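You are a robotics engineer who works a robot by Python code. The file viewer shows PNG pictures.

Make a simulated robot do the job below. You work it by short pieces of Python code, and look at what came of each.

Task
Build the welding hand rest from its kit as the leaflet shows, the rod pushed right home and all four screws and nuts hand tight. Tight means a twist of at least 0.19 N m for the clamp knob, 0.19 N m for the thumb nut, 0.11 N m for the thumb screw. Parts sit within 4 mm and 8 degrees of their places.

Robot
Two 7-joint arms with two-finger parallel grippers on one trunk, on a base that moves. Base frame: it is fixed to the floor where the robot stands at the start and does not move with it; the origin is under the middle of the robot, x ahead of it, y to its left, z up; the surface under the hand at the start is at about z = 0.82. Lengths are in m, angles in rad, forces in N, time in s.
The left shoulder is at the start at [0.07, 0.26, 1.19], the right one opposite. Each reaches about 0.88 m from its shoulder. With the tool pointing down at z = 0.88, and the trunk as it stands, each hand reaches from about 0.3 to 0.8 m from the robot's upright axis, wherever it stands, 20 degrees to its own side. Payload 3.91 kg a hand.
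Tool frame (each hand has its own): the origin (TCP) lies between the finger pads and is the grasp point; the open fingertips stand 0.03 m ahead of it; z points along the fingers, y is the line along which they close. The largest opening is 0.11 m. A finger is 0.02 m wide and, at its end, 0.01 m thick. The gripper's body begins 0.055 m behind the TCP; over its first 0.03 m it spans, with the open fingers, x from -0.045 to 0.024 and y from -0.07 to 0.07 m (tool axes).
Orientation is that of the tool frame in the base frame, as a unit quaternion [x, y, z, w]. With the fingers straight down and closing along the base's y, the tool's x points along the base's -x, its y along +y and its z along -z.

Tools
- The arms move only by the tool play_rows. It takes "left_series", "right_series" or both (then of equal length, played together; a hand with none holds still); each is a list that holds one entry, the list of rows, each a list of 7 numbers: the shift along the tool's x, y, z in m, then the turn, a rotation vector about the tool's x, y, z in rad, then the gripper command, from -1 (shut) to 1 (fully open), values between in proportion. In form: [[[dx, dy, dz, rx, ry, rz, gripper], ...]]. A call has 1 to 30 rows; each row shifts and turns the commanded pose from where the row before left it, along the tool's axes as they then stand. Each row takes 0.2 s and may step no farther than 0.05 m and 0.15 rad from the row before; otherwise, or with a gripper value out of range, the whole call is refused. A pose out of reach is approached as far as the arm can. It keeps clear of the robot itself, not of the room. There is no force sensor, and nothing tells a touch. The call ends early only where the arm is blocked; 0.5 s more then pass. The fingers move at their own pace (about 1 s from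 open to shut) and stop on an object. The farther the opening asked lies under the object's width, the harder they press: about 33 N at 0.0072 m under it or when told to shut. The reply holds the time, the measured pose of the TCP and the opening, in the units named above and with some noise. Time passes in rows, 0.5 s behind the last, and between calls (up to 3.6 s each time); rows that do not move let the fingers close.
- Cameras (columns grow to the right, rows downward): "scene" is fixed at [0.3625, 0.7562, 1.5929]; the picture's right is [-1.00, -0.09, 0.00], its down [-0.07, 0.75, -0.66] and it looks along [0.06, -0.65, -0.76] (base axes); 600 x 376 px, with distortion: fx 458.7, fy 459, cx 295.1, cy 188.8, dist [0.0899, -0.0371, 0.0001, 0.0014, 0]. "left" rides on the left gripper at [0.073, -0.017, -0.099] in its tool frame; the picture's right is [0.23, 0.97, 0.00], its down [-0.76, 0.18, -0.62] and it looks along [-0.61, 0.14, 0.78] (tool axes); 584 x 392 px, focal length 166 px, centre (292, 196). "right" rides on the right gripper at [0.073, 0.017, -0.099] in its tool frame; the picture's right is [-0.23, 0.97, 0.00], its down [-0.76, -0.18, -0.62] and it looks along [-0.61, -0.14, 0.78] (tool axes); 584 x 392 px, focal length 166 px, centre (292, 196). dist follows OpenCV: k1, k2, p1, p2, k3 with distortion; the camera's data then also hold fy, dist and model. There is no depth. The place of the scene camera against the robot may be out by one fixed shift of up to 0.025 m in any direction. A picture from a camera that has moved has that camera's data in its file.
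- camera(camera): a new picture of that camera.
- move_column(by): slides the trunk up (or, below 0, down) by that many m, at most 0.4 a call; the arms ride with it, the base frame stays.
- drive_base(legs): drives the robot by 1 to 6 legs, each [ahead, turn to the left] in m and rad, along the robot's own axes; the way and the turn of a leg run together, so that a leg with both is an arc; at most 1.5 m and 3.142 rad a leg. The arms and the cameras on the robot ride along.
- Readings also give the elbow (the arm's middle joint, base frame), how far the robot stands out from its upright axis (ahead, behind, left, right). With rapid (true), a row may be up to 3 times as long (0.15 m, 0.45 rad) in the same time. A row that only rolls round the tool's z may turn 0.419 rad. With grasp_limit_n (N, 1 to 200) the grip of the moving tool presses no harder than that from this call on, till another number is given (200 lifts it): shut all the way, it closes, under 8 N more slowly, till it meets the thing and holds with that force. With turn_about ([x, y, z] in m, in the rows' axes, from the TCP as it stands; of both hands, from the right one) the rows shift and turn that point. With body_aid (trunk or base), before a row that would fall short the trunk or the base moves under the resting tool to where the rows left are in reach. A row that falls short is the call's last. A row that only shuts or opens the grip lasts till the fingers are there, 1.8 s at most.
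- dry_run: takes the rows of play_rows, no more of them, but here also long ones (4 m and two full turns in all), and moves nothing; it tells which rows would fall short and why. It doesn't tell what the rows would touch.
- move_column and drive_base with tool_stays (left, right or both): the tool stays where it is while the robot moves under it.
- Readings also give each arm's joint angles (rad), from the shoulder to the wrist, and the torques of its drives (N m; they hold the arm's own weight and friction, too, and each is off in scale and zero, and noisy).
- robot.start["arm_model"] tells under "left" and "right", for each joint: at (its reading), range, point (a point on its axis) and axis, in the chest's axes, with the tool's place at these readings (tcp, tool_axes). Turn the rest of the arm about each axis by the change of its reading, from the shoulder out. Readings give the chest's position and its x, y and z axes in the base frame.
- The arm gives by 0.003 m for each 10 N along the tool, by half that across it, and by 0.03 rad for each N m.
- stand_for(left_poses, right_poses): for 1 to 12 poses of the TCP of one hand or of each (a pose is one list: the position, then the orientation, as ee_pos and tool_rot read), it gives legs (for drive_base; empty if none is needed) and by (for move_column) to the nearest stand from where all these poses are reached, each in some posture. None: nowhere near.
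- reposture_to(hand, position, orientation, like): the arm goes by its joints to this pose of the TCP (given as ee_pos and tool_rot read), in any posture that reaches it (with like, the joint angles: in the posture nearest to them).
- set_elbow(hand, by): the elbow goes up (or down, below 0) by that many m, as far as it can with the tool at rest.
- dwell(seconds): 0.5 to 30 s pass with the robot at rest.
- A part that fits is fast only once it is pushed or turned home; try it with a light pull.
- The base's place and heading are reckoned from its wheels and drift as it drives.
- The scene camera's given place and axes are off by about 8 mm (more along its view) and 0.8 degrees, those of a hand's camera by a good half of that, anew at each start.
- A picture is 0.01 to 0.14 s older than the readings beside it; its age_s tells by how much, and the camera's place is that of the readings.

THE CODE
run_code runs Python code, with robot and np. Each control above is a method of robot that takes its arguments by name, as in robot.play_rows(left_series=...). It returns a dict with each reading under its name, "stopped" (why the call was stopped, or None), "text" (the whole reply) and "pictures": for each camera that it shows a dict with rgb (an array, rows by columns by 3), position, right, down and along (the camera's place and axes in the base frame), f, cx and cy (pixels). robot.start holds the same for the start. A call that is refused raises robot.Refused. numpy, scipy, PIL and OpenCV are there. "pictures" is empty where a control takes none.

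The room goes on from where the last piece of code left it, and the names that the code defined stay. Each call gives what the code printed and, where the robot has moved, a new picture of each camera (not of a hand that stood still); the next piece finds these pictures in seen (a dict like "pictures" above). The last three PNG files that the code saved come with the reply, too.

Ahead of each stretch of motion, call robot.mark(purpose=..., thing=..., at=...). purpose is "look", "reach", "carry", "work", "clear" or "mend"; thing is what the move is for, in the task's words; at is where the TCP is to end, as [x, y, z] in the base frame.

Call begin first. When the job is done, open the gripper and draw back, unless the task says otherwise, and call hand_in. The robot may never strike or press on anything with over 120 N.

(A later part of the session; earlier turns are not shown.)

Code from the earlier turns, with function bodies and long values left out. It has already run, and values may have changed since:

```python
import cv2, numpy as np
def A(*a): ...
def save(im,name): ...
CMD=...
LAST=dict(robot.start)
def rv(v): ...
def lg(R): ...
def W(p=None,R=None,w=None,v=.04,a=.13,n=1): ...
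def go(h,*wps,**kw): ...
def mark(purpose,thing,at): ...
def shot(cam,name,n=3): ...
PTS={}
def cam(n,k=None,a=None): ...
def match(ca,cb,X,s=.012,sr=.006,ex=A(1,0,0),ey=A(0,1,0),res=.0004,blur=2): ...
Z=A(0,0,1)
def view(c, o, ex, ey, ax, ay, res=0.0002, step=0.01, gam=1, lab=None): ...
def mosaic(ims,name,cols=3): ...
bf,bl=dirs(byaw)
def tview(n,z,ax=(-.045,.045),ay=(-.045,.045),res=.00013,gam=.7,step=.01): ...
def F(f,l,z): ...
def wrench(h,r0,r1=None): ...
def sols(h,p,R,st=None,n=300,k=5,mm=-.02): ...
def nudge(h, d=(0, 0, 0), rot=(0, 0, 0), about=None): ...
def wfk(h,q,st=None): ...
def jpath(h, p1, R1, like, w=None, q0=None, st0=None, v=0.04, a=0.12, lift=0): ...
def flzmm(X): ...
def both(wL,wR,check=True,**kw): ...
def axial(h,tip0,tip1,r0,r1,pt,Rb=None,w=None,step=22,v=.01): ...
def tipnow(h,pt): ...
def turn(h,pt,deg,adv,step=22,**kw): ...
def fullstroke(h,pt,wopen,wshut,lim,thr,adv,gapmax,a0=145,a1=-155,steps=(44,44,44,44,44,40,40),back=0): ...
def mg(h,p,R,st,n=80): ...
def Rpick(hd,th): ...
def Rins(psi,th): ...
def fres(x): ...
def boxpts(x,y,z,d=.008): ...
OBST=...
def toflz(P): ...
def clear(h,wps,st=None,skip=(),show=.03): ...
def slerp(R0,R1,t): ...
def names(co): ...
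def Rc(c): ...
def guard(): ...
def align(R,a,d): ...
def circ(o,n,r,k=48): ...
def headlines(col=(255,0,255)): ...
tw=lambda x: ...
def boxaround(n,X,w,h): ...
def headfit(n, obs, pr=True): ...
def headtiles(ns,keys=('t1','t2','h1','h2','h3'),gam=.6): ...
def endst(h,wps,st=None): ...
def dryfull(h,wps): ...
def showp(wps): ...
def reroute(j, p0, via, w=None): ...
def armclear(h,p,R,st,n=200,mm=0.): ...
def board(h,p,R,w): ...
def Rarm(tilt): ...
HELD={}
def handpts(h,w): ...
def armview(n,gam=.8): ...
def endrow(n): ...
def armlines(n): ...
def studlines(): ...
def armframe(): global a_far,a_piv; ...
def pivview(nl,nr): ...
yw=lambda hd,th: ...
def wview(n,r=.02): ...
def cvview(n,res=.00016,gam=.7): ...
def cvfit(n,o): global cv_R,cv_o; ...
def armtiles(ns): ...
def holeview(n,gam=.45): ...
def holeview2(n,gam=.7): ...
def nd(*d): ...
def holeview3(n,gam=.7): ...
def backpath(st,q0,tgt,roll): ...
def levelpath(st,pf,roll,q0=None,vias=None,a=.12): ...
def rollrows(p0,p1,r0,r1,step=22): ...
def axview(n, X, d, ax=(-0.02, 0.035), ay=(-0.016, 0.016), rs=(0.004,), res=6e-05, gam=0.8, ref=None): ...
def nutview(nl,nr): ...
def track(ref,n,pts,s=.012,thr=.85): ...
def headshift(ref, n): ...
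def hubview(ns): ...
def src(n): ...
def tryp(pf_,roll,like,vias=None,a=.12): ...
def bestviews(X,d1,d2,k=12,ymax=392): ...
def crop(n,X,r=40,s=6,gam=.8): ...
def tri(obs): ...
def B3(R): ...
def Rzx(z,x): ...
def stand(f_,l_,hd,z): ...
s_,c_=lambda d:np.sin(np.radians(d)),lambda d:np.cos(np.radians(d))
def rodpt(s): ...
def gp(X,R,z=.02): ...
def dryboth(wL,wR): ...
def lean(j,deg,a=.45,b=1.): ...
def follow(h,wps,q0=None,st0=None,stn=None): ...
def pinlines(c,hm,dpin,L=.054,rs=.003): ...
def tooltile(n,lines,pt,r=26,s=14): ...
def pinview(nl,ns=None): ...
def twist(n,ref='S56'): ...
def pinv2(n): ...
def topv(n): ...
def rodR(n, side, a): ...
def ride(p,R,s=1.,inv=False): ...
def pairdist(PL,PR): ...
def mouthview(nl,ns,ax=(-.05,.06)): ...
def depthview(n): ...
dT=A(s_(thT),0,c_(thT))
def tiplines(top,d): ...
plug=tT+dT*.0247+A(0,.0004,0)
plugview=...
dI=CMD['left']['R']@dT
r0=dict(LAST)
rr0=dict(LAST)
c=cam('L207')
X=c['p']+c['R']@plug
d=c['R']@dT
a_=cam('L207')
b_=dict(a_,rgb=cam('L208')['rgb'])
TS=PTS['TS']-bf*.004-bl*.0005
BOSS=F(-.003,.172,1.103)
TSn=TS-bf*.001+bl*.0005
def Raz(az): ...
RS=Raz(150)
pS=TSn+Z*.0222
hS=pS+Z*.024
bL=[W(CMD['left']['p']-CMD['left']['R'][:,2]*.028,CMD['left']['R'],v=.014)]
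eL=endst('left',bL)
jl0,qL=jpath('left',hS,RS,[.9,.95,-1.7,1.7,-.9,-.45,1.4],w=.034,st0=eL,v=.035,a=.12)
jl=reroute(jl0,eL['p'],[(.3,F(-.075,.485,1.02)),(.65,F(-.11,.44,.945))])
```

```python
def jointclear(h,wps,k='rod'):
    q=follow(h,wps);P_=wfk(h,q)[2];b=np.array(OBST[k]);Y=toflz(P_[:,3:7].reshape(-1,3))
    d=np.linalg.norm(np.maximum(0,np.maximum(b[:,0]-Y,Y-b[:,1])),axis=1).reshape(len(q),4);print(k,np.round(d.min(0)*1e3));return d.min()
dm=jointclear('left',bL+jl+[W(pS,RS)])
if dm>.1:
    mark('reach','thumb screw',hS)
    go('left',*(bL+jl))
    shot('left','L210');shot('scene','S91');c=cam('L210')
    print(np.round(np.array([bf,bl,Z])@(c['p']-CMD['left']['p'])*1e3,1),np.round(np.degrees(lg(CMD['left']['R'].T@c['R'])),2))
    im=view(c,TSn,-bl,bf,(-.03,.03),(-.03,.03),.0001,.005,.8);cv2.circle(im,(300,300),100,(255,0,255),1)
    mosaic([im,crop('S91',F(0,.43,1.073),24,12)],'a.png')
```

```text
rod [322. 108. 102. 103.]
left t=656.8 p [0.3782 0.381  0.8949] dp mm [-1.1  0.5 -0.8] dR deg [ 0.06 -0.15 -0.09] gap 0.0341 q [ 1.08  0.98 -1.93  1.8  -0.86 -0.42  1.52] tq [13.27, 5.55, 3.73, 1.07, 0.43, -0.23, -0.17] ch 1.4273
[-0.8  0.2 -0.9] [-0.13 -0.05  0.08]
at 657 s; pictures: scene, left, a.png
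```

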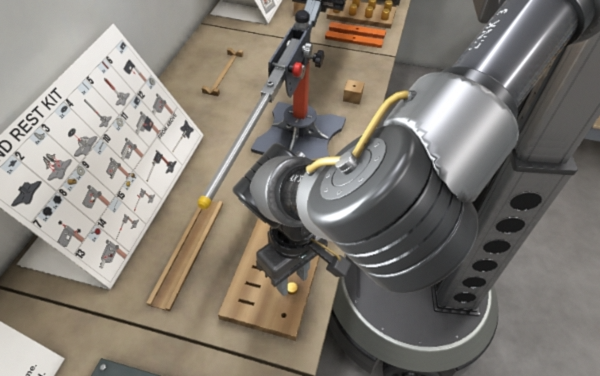

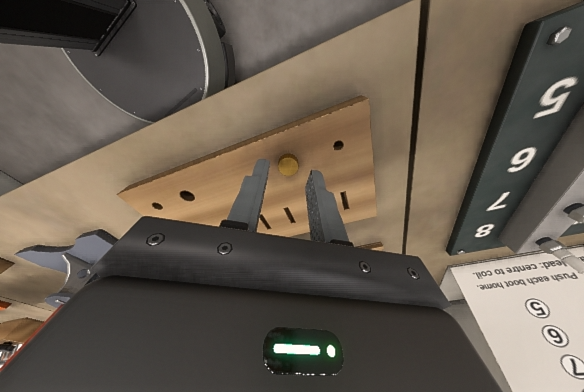

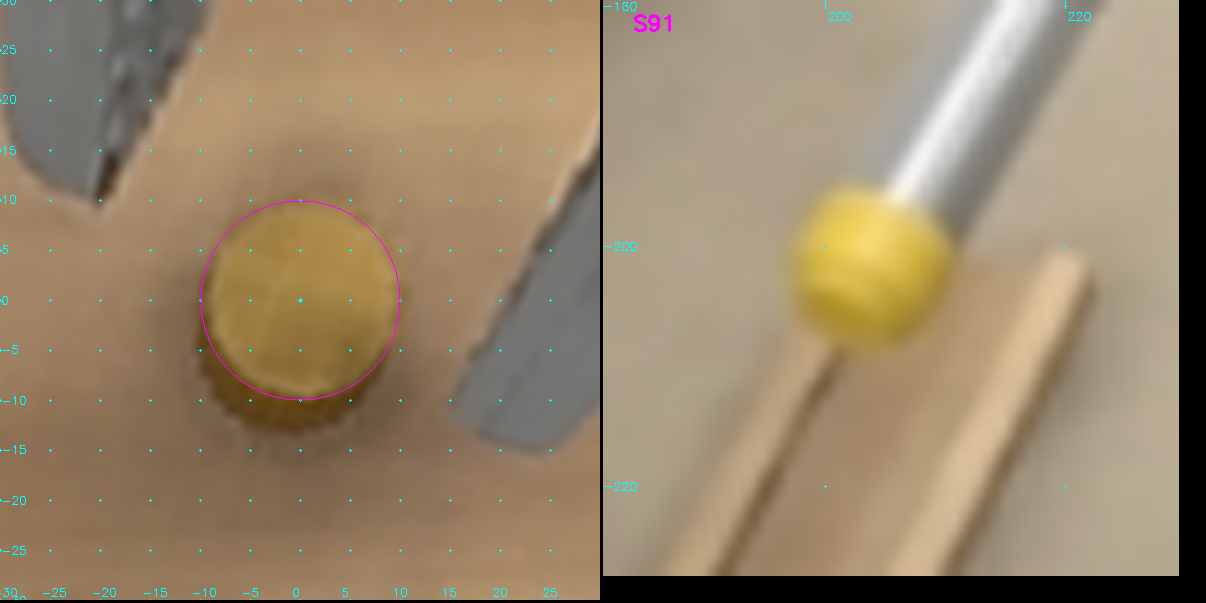

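```python
p1=pS+bf*.001-bl*.0007+Z*.0012
mark('reach','thumb screw',p1)
go('left',W(p1,RS,w=.032,v=.012))
shot('left','L211');shot('scene','S92');c=cam('L211');print(np.round(np.array([bf,bl,Z])@(c['p']-pS)*1e3,1))
zt=(c['p'][2]-.8495);print(zt)
im=tview('L211',zt,(-.03,.03),(-.03,.03),.0001,.7,.005);cv2.circle(im,(300,300),100,(255,0,255),1)
mosaic([im,crop('S92',TSn,24,12)],'a.png')
```

```text
left t=658.3 p [0.3793 0.3805 0.8704] dp mm [-0.8  0.9 -2.5] dR deg [ 0.11 -0.04 -0.09] gap 0.0319 q [ 1.06  0.94 -1.96  1.73 -0.8  -0.41  1.49] tq [14.32, 6.19, 3.5, 0.83, 0.43, -0.25, -0.22] ch 1.4242
[-0.4 -0.4 -0.3]
0.02186634571637025
at 658 s; pictures: scene, left, a.png
```

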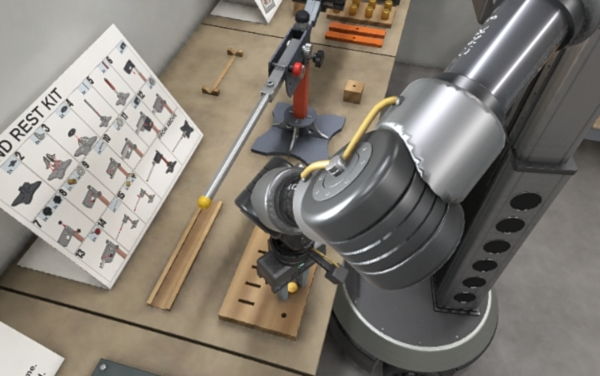

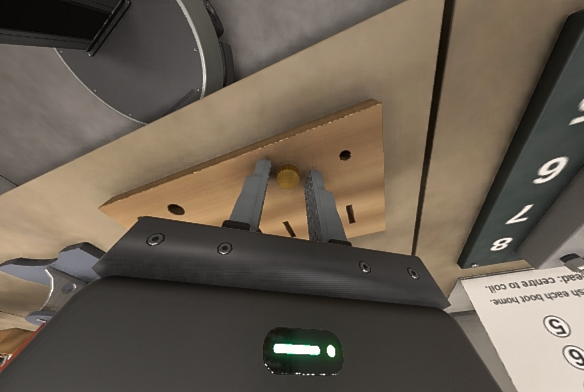

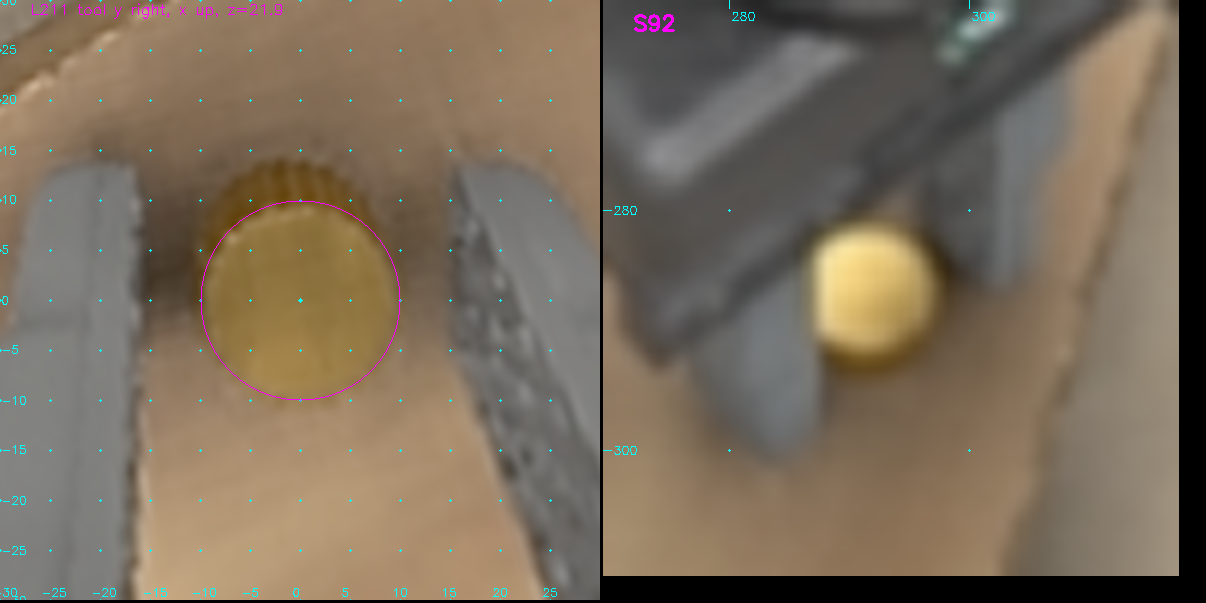

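```python
go('left',W(w=.006,n=1),grasp_limit_n=18)
assert .016<LAST['left_finger_gap']<.022
mark('carry','thumb screw',p1+Z*.03)
go('left',W(p1+Z*.014,RS,v=.005),W(p1+Z*.03,RS,v=.016))
shot('left','L212');shot('scene','S93');c=cam('L212')
im=tview('L212',zt,(-.03,.03),(-.03,.03),.0001,.7,.005);cv2.circle(im,(300,300),100,(255,0,255),1)
X=c['p']+c['R']@A(0,0,zt)
mosaic([im,axview('S93',X,c['R'][:,2],(-.012,.048),(-.025,.025),(.0025,.01),.0001,.8,ref=bf)],'a.png')
stip=A(0,0,zt+.022)
HELD['left']=(.02,np.array(circ(A(0,0,zt+.01),A(0,0,1),.01,8)+[stip]))
pB=BOSS+Z*(.014+stip[2]+.002)
jl0,qL=jpath('left',pB,RS,[1.88,.3,-2.08,2.12,-1.07,.04,2.55],v=.04,a=.12);print(np.round(qL,2));showp(jl0)
jl=reroute(jl0,CMD['left']['p'],[(.35,F(-.115,.335,1.02)),(.7,F(-.085,.25,1.145)),(.88,F(-.04,.2,1.168))]);showp(jl)
clear('left',jl,show=.05);jointclear('left',jl);dryfull('left',jl+[W(pB-Z*.028,RS)])
```

```text
left t=659.5 p [0.3795 0.3806 0.8704] dp mm [-0.7  1.  -2.5] dR deg [ 0.3   0.13 -0.13] gap 0.0181 q [ 1.06  0.94 -1.96  1.73 -0.8  -0.41  1.49] tq [14.21, 5.17, 3.45, 0.48, 0.37, -0.25, -0.21] ch 1.4242
left t=660.7 p [0.3787 0.3815 0.9007] dp mm [-1.5  1.9 -2.2] dR deg [ 0.3   0.13 -0.13] gap 0.0181 q [ 1.11  0.98 -1.94  1.82 -0.88 -0.42  1.54] tq [14.43, 5.12, 4.4, 0.49, 0.33, -0.1, -0.09] ch 1.4242
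[ 1.92  0.31 -2.06  2.13 -1.08  0.09  2.56]
[-99 376 918] [-75 349 937] [-54 324 956] [-35 298 980] [ -20  273 1004] [  -8  248 1032] [   0  225 1061] [   4  203 1093] [   3  184 1127] [  -3  172 1163]
[-124  384  936] [-122  365  969] [-118  345 1003] [-112  324 1038] [-105  301 1080] [ -96  276 1118] [ -85  250 1145] [ -63  222 1162] [ -34  195 1168] [  -3  172 1163]
10 rows; {'body-rod': (29, 3), 'finger-rod': (38, 9), 'finger-arm': (34, 9), 'finger-boss': (26, 9), 'finger-cover': (26, 9), 'finger-pin': (26, 9), 'held-arm': (20, 9), 'held-boss': (12, 9), 'held-rod': (30, 9), 'finger-plate': (29, 9), 'held-plate': (34, 9), 'held-cover': (33, 9), 'held-pin': (35, 9)}
rod [356. 143. 120. 115.]
  dry 11 every row is in reach
at 661 s; pictures: scene, left, a.png
```

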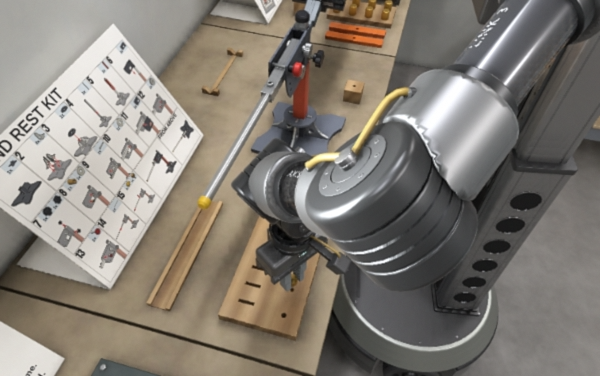

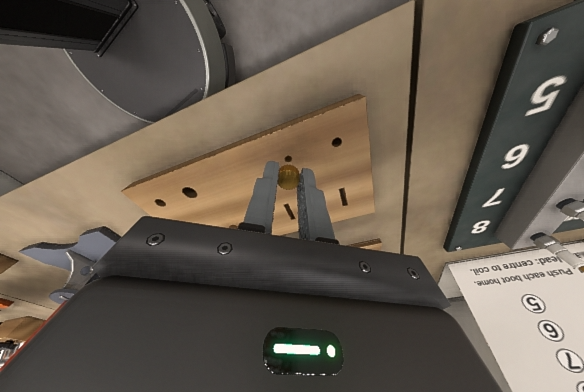

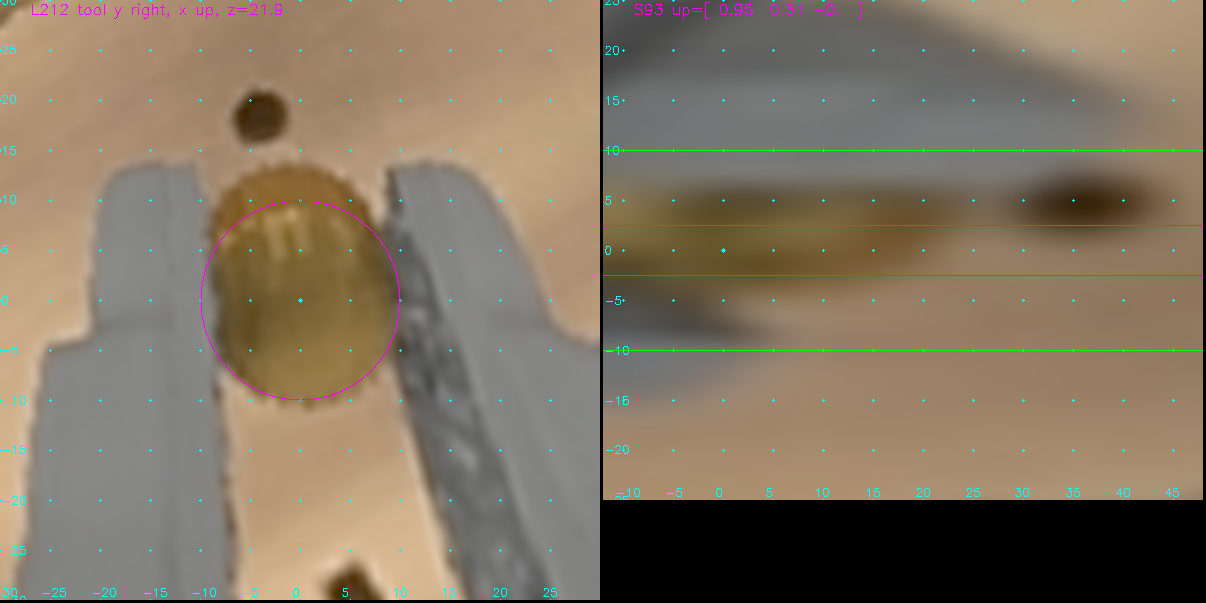

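```python
RB=rv(-bf*.023)@RS;print(np.round(np.array([bf,bl,Z])@RB[:,2],4))
pB=BOSS+Z*.002-RB[:,2]*(.015+stip[2])
jl0,qL=jpath('left',pB,RB,[1.88,.3,-2.08,2.12,-1.07,.04,2.55],v=.032,a=.12)
jl=reroute(jl0,CMD['left']['p'],[(.35,F(-.122,.335,1.02)),(.7,F(-.085,.25,1.145)),(.88,F(-.035,.197,1.17))])
clear('left',jl,show=.04)
if dryfull('left',jl+[W(pB-Z*.028,RB)]):
    mark('carry','thumb screw',pB)
    go('left',*jl)
    shot('left','L213');shot('scene','S94');shot('right','R140')
    def screwview(nl,nr,ns,ax=(-.03,.035)):
        c=cam(nl);X=c['p']+c['R']@stip;d=c['R'][:,2];print(nl,'shank tip',flzmm(X),'dir',np.round(np.array([bf,bl,Z])@d,4))
        return np.vstack([axview(n,X,d,ax,(-.013,.015),(.0025,),.00006,.7,ref=(bl if n==nl else bf)) for n in(nl,nr,ns)])
    save(screwview('L213','R140','S94'),'a.png')
```

```text
[ 0.     -0.023  -0.9997]
13 rows; {'body-rod': (37, 5), 'finger-arm': (34, 12), 'finger-boss': (27, 12), 'held-arm': (21, 12), 'held-boss': (13, 12), 'held-rod': (31, 12), 'finger-plate': (30, 12), 'finger-cover': (28, 12), 'finger-pin': (28, 12), 'finger-rod': (38, 12), 'held-plate': (35, 12), 'held-cover': (35, 12), 'held-pin': (36, 12)}
  dry 14 every row is in reach
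left t=663.8 p [0.4426 0.1302 1.1628] dp mm [-1.3  0.7 -1.1] dR deg [-0.04  0.09  0.02] gap 0.0181 q [ 1.82  0.38 -1.9   2.14 -1.22  0.06  2.54] tq [19.05, -0.5, 5.71, -3.07, 0.48, -0.21, 0.0] ch 1.4257
L213 shank tip [  -4.   172.8 1119.7] dir [-0.0006 -0.0232 -0.9997]
at 664 s; pictures: scene, left, a.png
```

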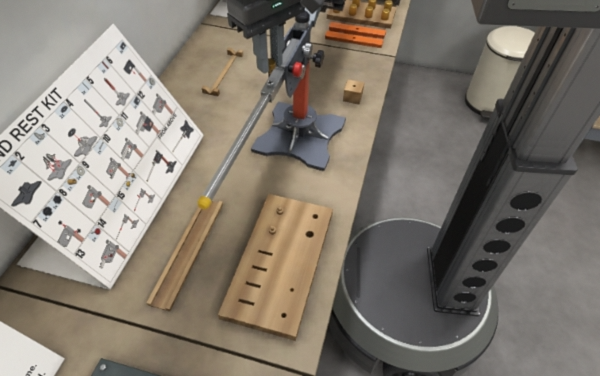

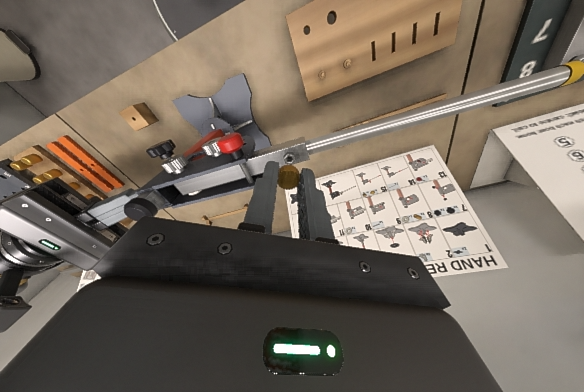

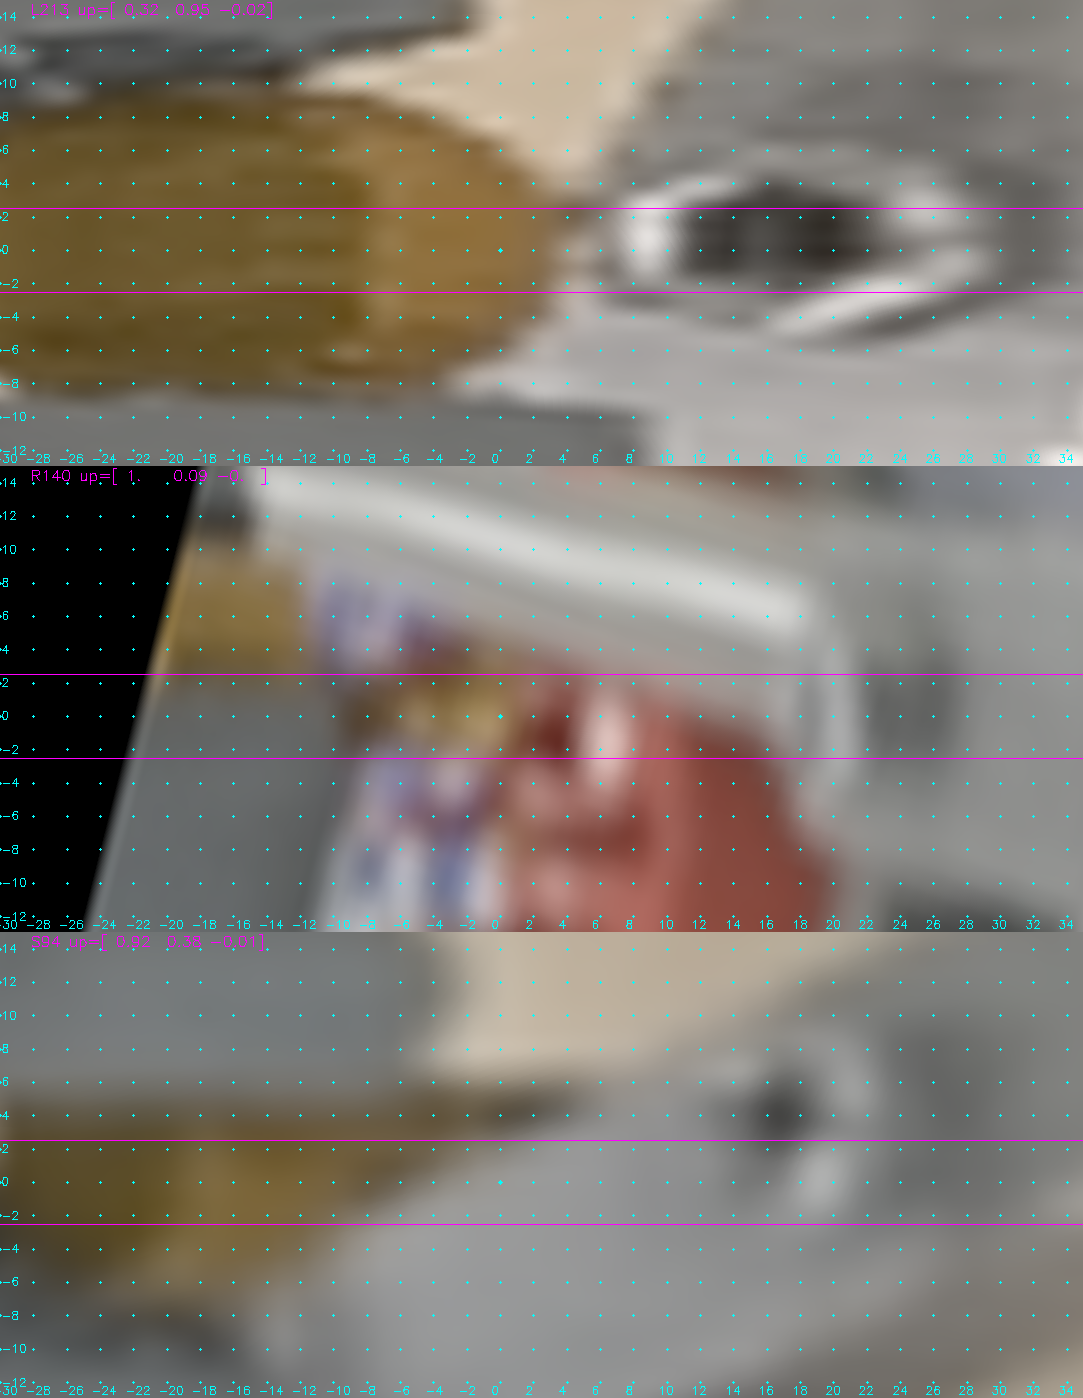

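```python
dB=CMD['left']['R'][:,2].copy()
a_=nudge('left',(.3,.2,0))
go('left',W(a_[0]+dB*.0135,a_[1],v=.005))
shot('left','L214');shot('scene','S95');shot('right','R141')
save(screwview('L214','R141','S95',(-.03,.03)),'a.png')
print(twist('S95','S94'))
c0,c1=cam('L213'),cam('L214')
for X in(F(-.003,.186,1.095),F(-.003,.2,1.093)):
    Y,sc=match(c0,c1,X,.009,.004,bf,bl,res=.00015,blur=2);print(None if Y is None else np.round(np.array([bf,bl])@(Y-X)*1e3,2),sc)
```

```text
left t=664.8 p [0.4431 0.1292 1.1477] dp mm [-1.  -0.1 -2.7] dR deg [-0.08 -0.02  0.02] gap 0.0181 q [ 1.78  0.37 -1.92  2.12 -1.22  0.03  2.52] tq [18.86, -0.07, 5.37, -1.81, 0.49, -0.34, -0.12] ch 1.4257
L214 shank tip [  -3.4  172.8 1104.7] dir [ 0.0005 -0.0245 -0.9997]
S95 foot,cap,boss,end [[-0.9, 0.4], None, [-1.0, 1.5], [-0.4, 0.1]]
None
[-1.53  1.03] 0.940083384513855
[-1.52  1.07] 0.9727978706359863
at 665 s; pictures: scene, left, a.png
```

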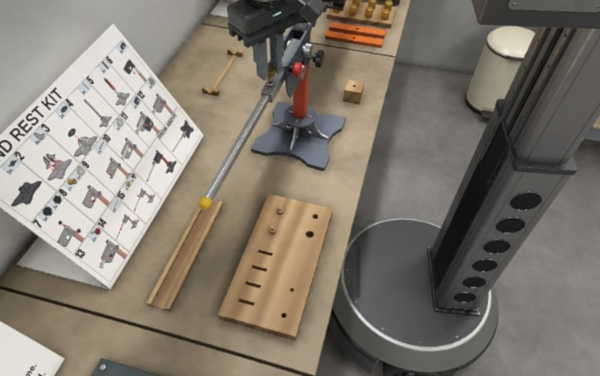

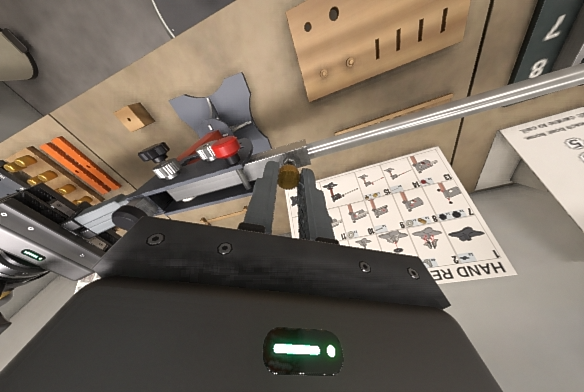

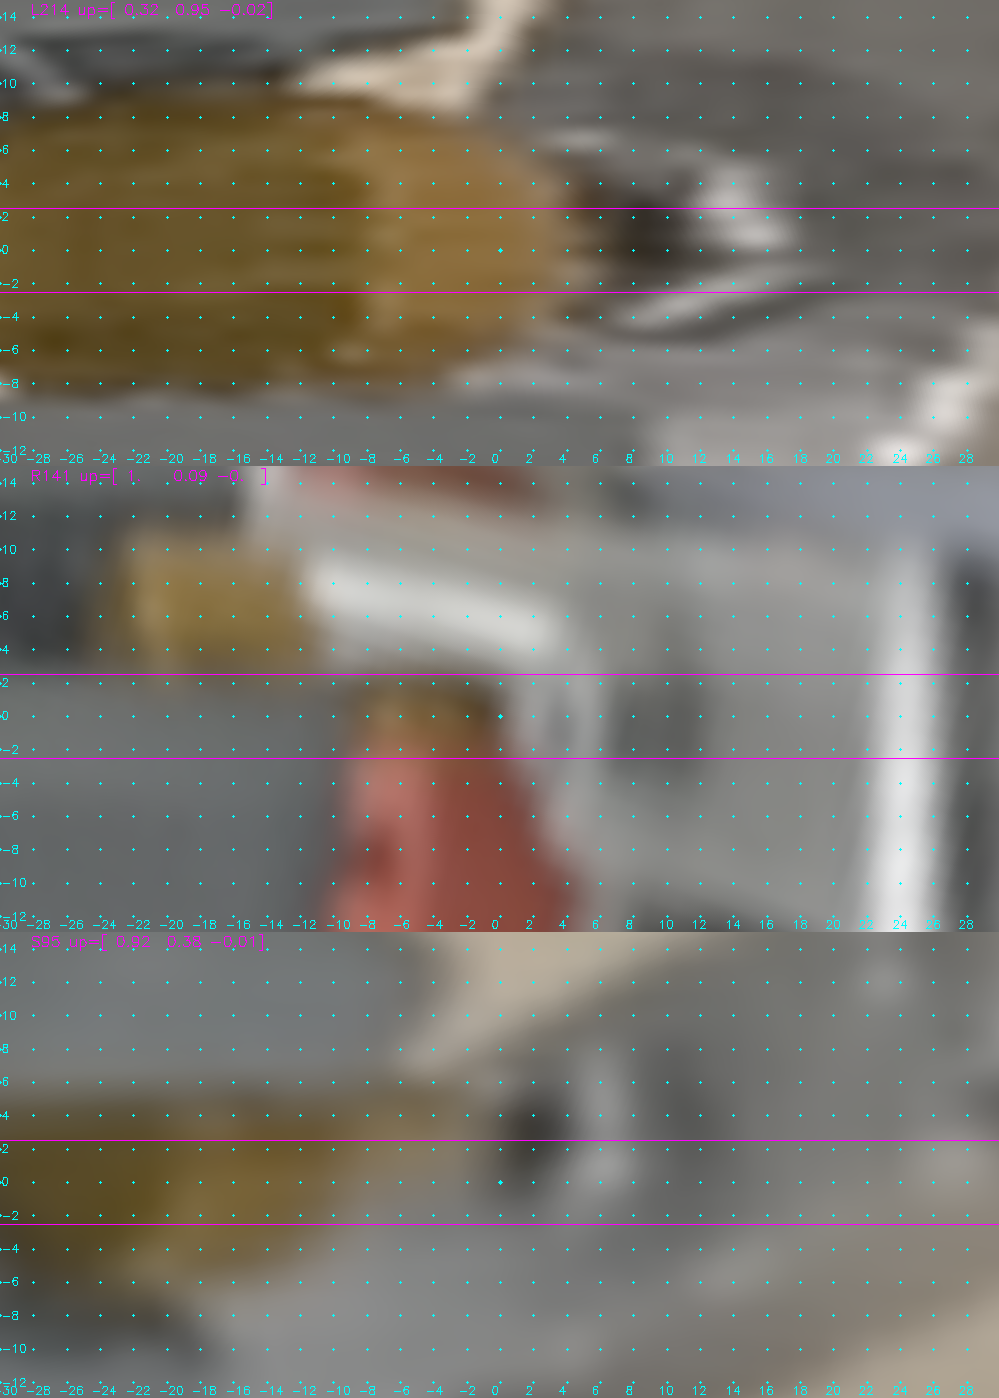

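```python
go('left',nd(-1.1,.6,-.5))
shot('left','L215');shot('scene','S96');shot('right','R142')
save(screwview('L215','R142','S96',(-.03,.03)),'a.png')
```

```text
left t=665.6 p [0.4409 0.1305 1.1493] dp mm [-2.3  0.3 -0.6] dR deg [-0.08 -0.02  0.02] gap 0.0181 q [ 1.78  0.38 -1.92  2.13 -1.22  0.03  2.52] tq [18.68, 0.21, 5.54, -2.71, 0.43, -0.26, -0.16] ch 1.4257
L215 shank tip [  -4.9  172.3 1105.2] dir [-0.0003 -0.0245 -0.9997]
at 666 s; pictures: scene, a.png
```

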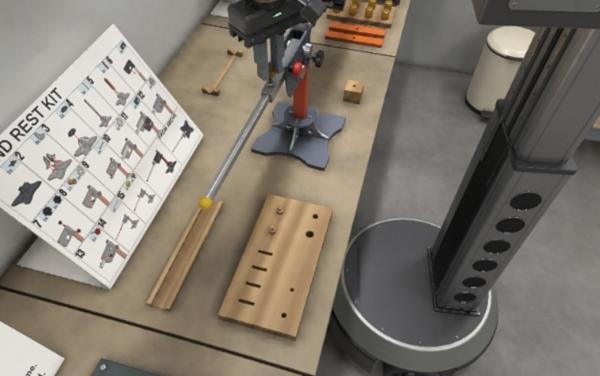

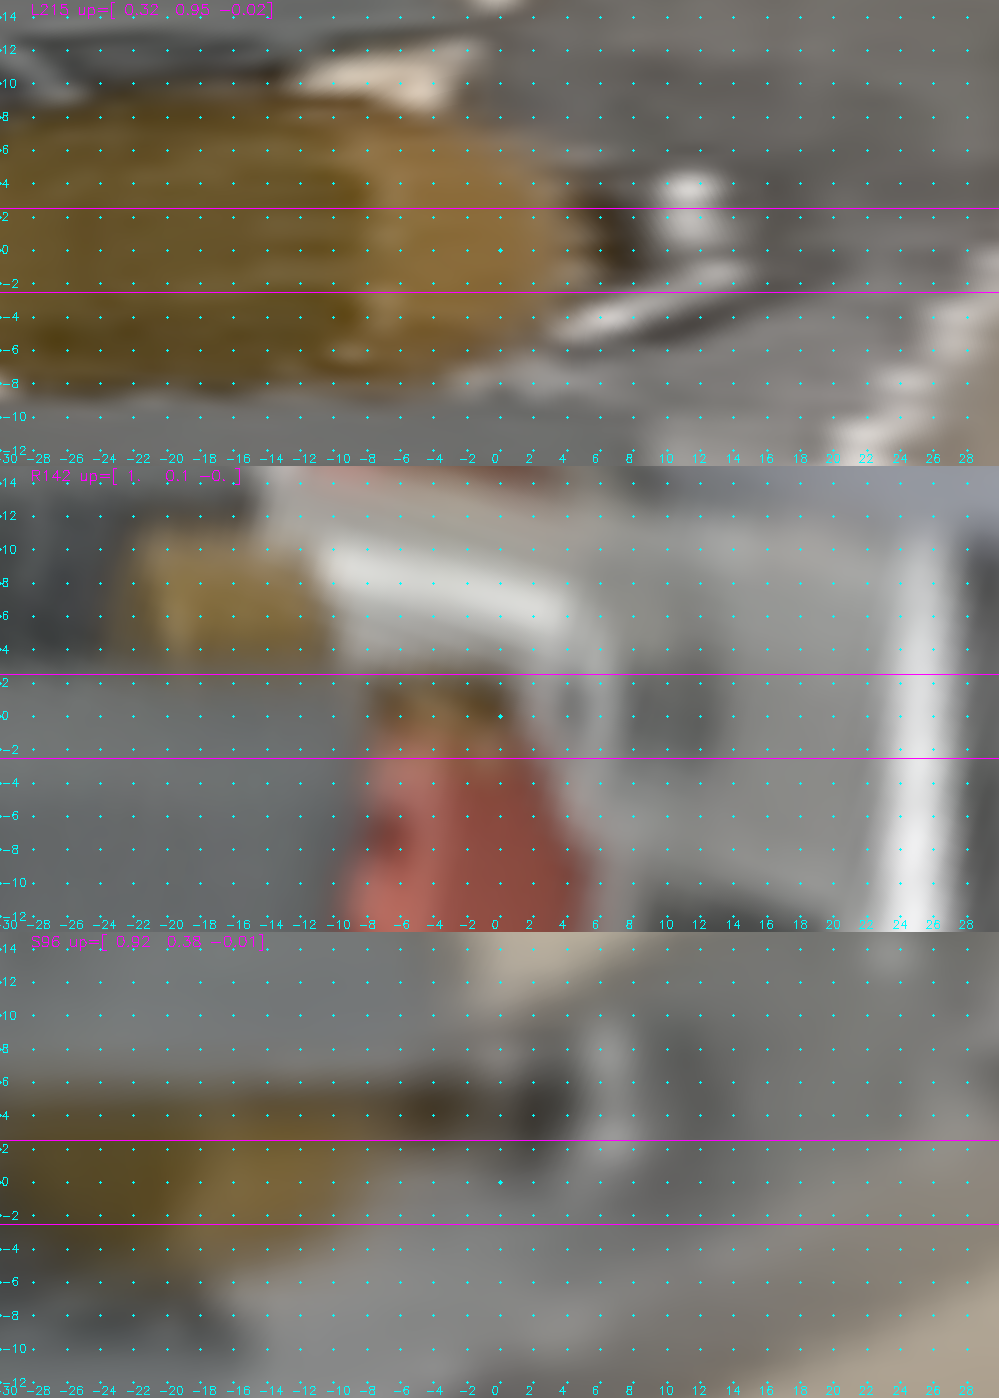

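```python
r0=dict(LAST)
mark('work','thumb screw',CMD['left']['p']+dB*.012)
go('left',W(CMD['left']['p']+dB*.0055,CMD['left']['R'],v=.0015))
wrench('left',r0)
shot('left','L216');shot('scene','S97');shot('right','R143')
def rodend(n,ref='S94'):
    Y,sc=match(cam(ref),cam(n),F(0,.43,1.073),.016,.012,bf,Z,res=.0003,blur=1);print(n,'rod tip shift (f,z)',None if Y is None else np.round(np.array([bf,Z])@(Y-F(0,.43,1.073))*1e3,1),round(sc,2))
rodend('S96');rodend('S97')
save(screwview('L216','R143','S97',(-.03,.03)),'a.png')
```

```text
left t=667.1 p [0.4427 0.131  1.1422] dp mm [-0.5  1.  -2.2] dR deg [-0.08 -0.02  0.02] gap 0.0181 q [ 1.77  0.37 -1.92  2.12 -1.22  0.01  2.52] tq [19.12, -0.86, 5.79, -1.9, 0.76, -0.21, -0.11] ch 1.4243
applied F(f,l,z) [-1.5 -2.   1.1] M [ 0.19 -0.21  0.05]
S96 rod tip shift (f,z) [-0.6  0. ] 0.95
S97 rod tip shift (f,z) [-0.9  0.4] 0.94
L216 shank tip [  -4.   173.3 1098.3] dir [ 0.0011 -0.0241 -0.9997]
at 668 s; pictures: scene, left, a.png
```

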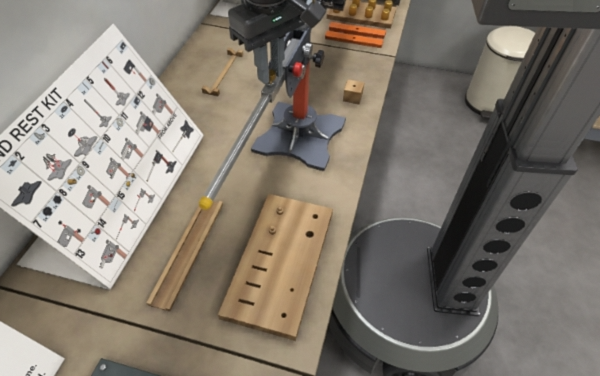

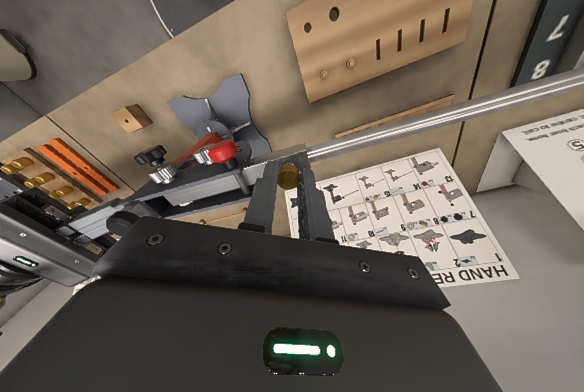

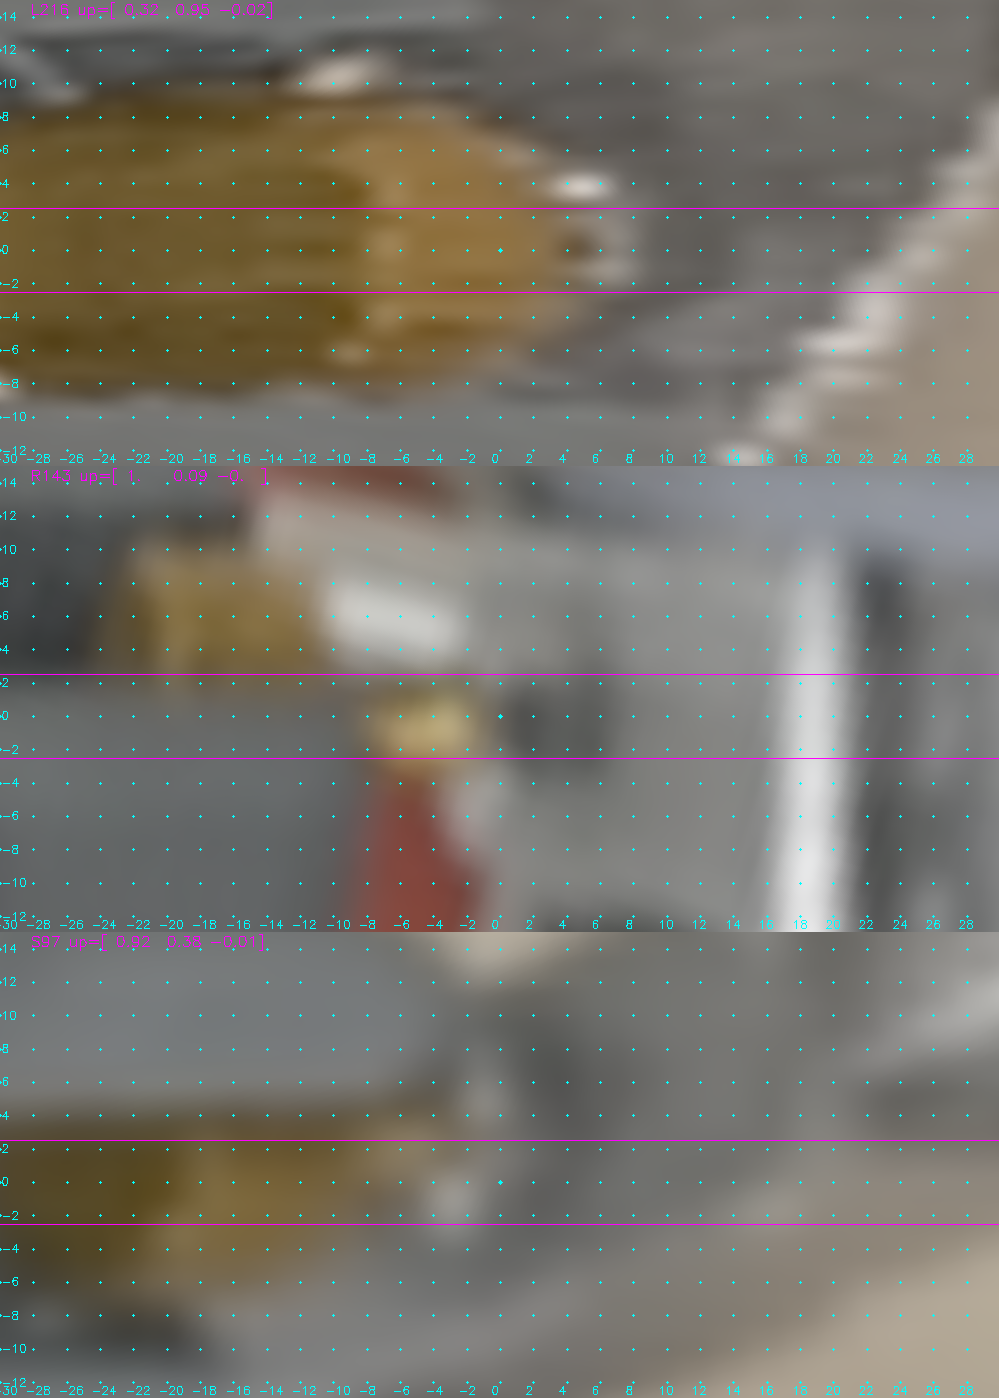

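```python
for i in range(2):
    go('left',W(CMD['left']['p']+dB*.002,CMD['left']['R'],v=.001))
    Fw=wrench('left',r0);print(tipnow('left',stip))
    if Fw[2]<-2.5:break
shot('left','L217');shot('scene','S98');shot('right','R144');rodend('S98')
def bossview(ns): return np.hstack([view(n,F(-.003,.172,1.103),bf,Z,(-.022,.022),(-.015,.03),.0001,.005,.7) for n in ns])
save(bossview(['R142','R143','R144']),'a.png');print(flzmm(cam('L217')['p']+cam('L217')['R']@stip))
```

```text
left t=668.2 p [0.4425 0.1306 1.1405] dp mm [-0.7  0.6 -1.9] dR deg [-0.08 -0.02  0.02] gap 0.0181 q [ 1.76  0.37 -1.92  2.12 -1.22  0.01  2.52] tq [18.98, -0.19, 6.26, -2.31, 1.12, -0.2, -0.12] ch 1.4242
applied F(f,l,z) [-0.6 -2.   1.1] M [-0.08 -0.08  0.04]
[  -4.6  173.  1096.6]
left t=669.2 p [0.4427 0.1307 1.1403] dp mm [-0.5  0.7 -0.1] dR deg [-0.19  0.03  0.02] gap 0.0181 q [ 1.76  0.37 -1.92  2.12 -1.22  0.01  2.51] tq [18.01, -1.35, 6.11, -2.56, 1.3, -0.31, -0.08] ch 1.4243
applied F(f,l,z) [ 0.3 -3.9 -1.9] M [ 0.14 -0.05  0.08]
[  -4.4  173.1 1096.4]
S98 rod tip shift (f,z) [-0.2 -0.3] 0.98
[  -3.8  172.9 1096.7]
at 674 s; pictures: scene, a.png
```

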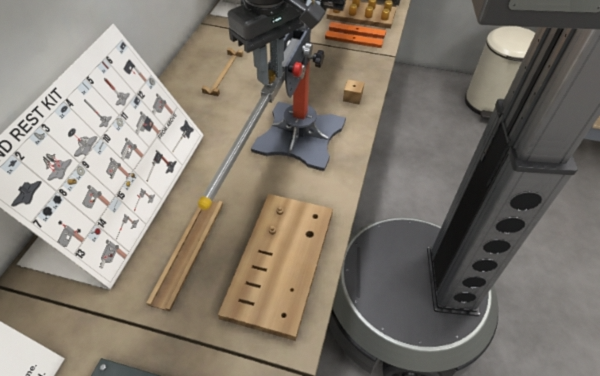

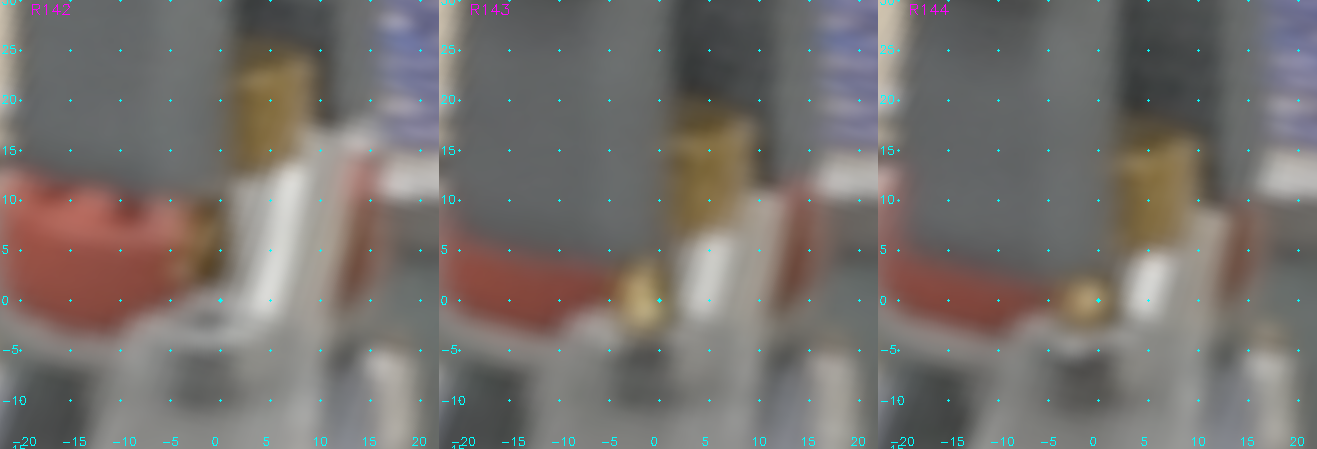

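```python
import inspect
print(LAST["left joints allow a turn about the tool's z of"],LAST['left_joint torques'][6],tipnow('left',stip))
mark('work','thumb screw',CMD['left']['p'])
tot=0
for d in (44,44,44,44,44,40,30):
    t=turn('left',stip,d,.001*d/300);tot+=d
    if t<-.36 or LAST['left_finger_gap']>.021: break
print(tot);wrench('left',r0)
```

```text
[5.585, -0.524] -0.08 [  -4.4  173.1 1096.4]
turn 44: t7 -0.11 q7 1.74 gap 0.0181 lag -0.15 deg dp [ 1.   0.2 -0.3] tip [  -2.9  172.9 1096. ]
turn 44: t7 -0.21 q7 0.98 gap 0.0181 lag 0.23 deg dp [ 1.1  0.2 -0.5] tip [  -2.8  172.9 1095.7]
turn 44: t7 -0.25 q7 0.21 gap 0.0181 lag -0.38 deg dp [1.1 0.9 0.3] tip [  -2.8  173.4 1096.3]
turn 44: t7 -0.26 q7 -0.56 gap 0.0181 lag -0.06 deg dp [1.  0.7 0.2] tip [  -2.9  173.1 1096.2]
turn 44: t7 -0.15 q7 -1.31 gap 0.0181 lag 0.07 deg dp [1.  0.4 0.4] tip [  -3.   173.  1096.1]
turn 40: t7 -0.16 q7 -2.00 gap 0.0181 lag 0.12 deg dp [ 0.   0.2 -0.6] tip [  -3.8  172.9 1095. ]
turn 30: t7 -0.21 q7 -2.53 gap 0.0180 lag -0.28 deg dp [-0.2  0.4 -0.7] tip [  -4.   172.9 1094.8]
290
applied F(f,l,z) [-1.1 -0.  -2.5] M [-0.15 -0.06 -0.05]
at 683 s; pictures: scene, left
```

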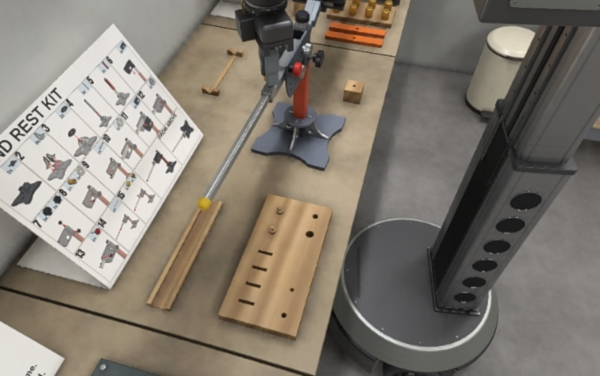

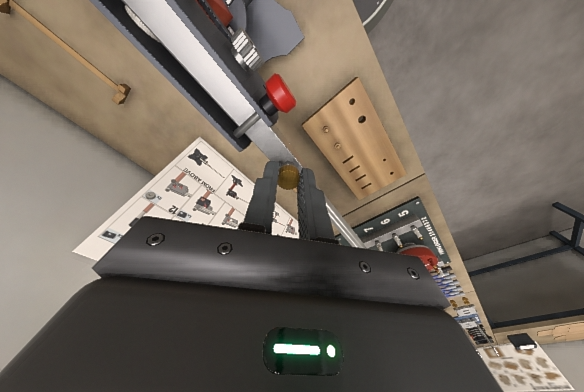

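```python
shot('right','R145');shot('left','L218');shot('scene','S99')
im=bossview(['R144','R145']);print(im.shape)
save(im) if 'save' in globals() else None
```

```text
(449, 878, 3)
Traceback (most recent call last):
  File "code332", line 3, in <module>
    save(im) if 'save' in globals() else None
    ~~~~^^^^
TypeError: save() missing 1 required positional argument: 'name'
at 689 s; pictures: none, as the robot has not moved
```

```python
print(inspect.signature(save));save(im,'a.png')
```

```text
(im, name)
at 689 s; pictures: a.png
```

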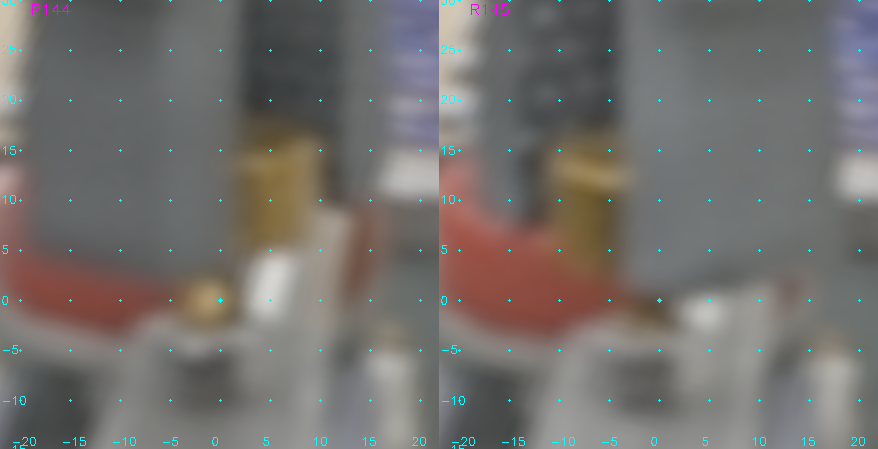

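```python
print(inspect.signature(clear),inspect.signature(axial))
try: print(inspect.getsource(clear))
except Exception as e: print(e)
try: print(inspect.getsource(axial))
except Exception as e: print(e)
print(OBST.keys() if hasattr(OBST,'keys') else len(OBST)); print(HELD.keys())
print(tipnow('left',stip),flzmm(CMD['left']['p']))
```

```text
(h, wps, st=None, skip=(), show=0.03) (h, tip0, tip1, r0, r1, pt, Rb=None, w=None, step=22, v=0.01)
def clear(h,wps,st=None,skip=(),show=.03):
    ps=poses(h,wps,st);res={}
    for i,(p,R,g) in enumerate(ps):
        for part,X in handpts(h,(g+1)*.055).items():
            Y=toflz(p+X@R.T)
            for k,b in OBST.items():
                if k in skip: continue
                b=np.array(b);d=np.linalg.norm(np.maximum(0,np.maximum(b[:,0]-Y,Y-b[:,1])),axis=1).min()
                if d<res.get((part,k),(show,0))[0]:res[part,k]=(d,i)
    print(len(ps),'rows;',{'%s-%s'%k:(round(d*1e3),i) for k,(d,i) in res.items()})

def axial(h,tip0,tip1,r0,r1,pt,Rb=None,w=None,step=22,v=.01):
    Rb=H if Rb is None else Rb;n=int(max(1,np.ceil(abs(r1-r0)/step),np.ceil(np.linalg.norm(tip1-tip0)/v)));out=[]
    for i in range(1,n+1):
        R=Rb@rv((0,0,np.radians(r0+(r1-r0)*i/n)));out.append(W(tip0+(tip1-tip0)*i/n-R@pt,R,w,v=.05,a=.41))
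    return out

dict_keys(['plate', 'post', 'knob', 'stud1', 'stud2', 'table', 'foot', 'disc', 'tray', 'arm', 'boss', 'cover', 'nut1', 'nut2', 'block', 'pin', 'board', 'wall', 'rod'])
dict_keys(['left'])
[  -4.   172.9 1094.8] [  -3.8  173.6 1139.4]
at 689 s; pictures: none, as the robot has not moved
```

```python
hl=HELD.pop('left')
t0=CMD['left']['p']+CMD['left']['R']@stip
wps=[W(w=.032,n=1)]+axial('left',t0,t0,0,-290,stip,CMD['left']['R'])
clear('left',wps,show=.02)
print({k:OBST[k] for k in('arm','boss','cover','pin','block')})
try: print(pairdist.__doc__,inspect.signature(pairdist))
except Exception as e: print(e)
```

```text
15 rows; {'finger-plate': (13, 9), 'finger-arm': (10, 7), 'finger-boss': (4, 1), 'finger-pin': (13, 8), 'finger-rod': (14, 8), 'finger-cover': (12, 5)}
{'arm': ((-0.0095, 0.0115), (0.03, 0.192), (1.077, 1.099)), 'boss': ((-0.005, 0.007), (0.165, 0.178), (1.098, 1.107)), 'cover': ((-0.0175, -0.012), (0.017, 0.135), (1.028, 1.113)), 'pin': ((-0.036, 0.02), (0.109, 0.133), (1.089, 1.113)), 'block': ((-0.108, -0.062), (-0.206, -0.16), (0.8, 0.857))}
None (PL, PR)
at 689 s; pictures: none, as the robot has not moved
```

```python
mark('work','thumb screw',CMD['left']['p'])
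print(fullstroke('left',stip,.032,.006,22,-.36,.001,.024,a0=140,a1=-150,steps=(44,44,44,44,44,40,30),back=0))
wrench('left',r0)
shot('right','R146')
save(bossview(['R144','R145','R146']),'a.png')
```

```text
0.018 -0.12 [  -3.4  173.3 1093.8]
turn 44: t7 -0.11 q7 1.74 gap 0.0180 lag 0.01 deg dp [ 0.6  0.4 -1.7] tip [  -3.3  172.9 1093.6]
turn 44: t7 -0.23 q7 0.98 gap 0.0180 lag -0.03 deg dp [ 0.4  0.4 -1.6] tip [  -3.4  173.  1093.6]
turn 44: t7 -0.14 q7 0.22 gap 0.0180 lag 0.08 deg dp [ 0.1  0.5 -1.8] tip [  -3.6  173.2 1093.3]
turn 44: t7 -0.24 q7 -0.56 gap 0.0180 lag -0.28 deg dp [ 0.4  0.9 -1.8] tip [  -3.6  173.5 1093.1]
turn 44: t7 -0.16 q7 -1.32 gap 0.0180 lag -0.34 deg dp [ 0.6  1.1 -1.4] tip [  -3.3  173.6 1093.4]
turn 40: t7 -0.25 q7 -2.01 gap 0.0180 lag -0.13 deg dp [ 0.8  1.  -1.2] tip [  -3.1  173.6 1093.4]
turn 30: t7 -0.19 q7 -2.53 gap 0.0180 lag -0.17 deg dp [ 0.3  0.8 -1.1] tip [  -3.4  173.3 1093.4]
(140, False)
applied F(f,l,z) [-2.5 -1.9 -0.5] M [ 0.01 -0.09 -0.03]
at 701 s; pictures: scene, a.png
```

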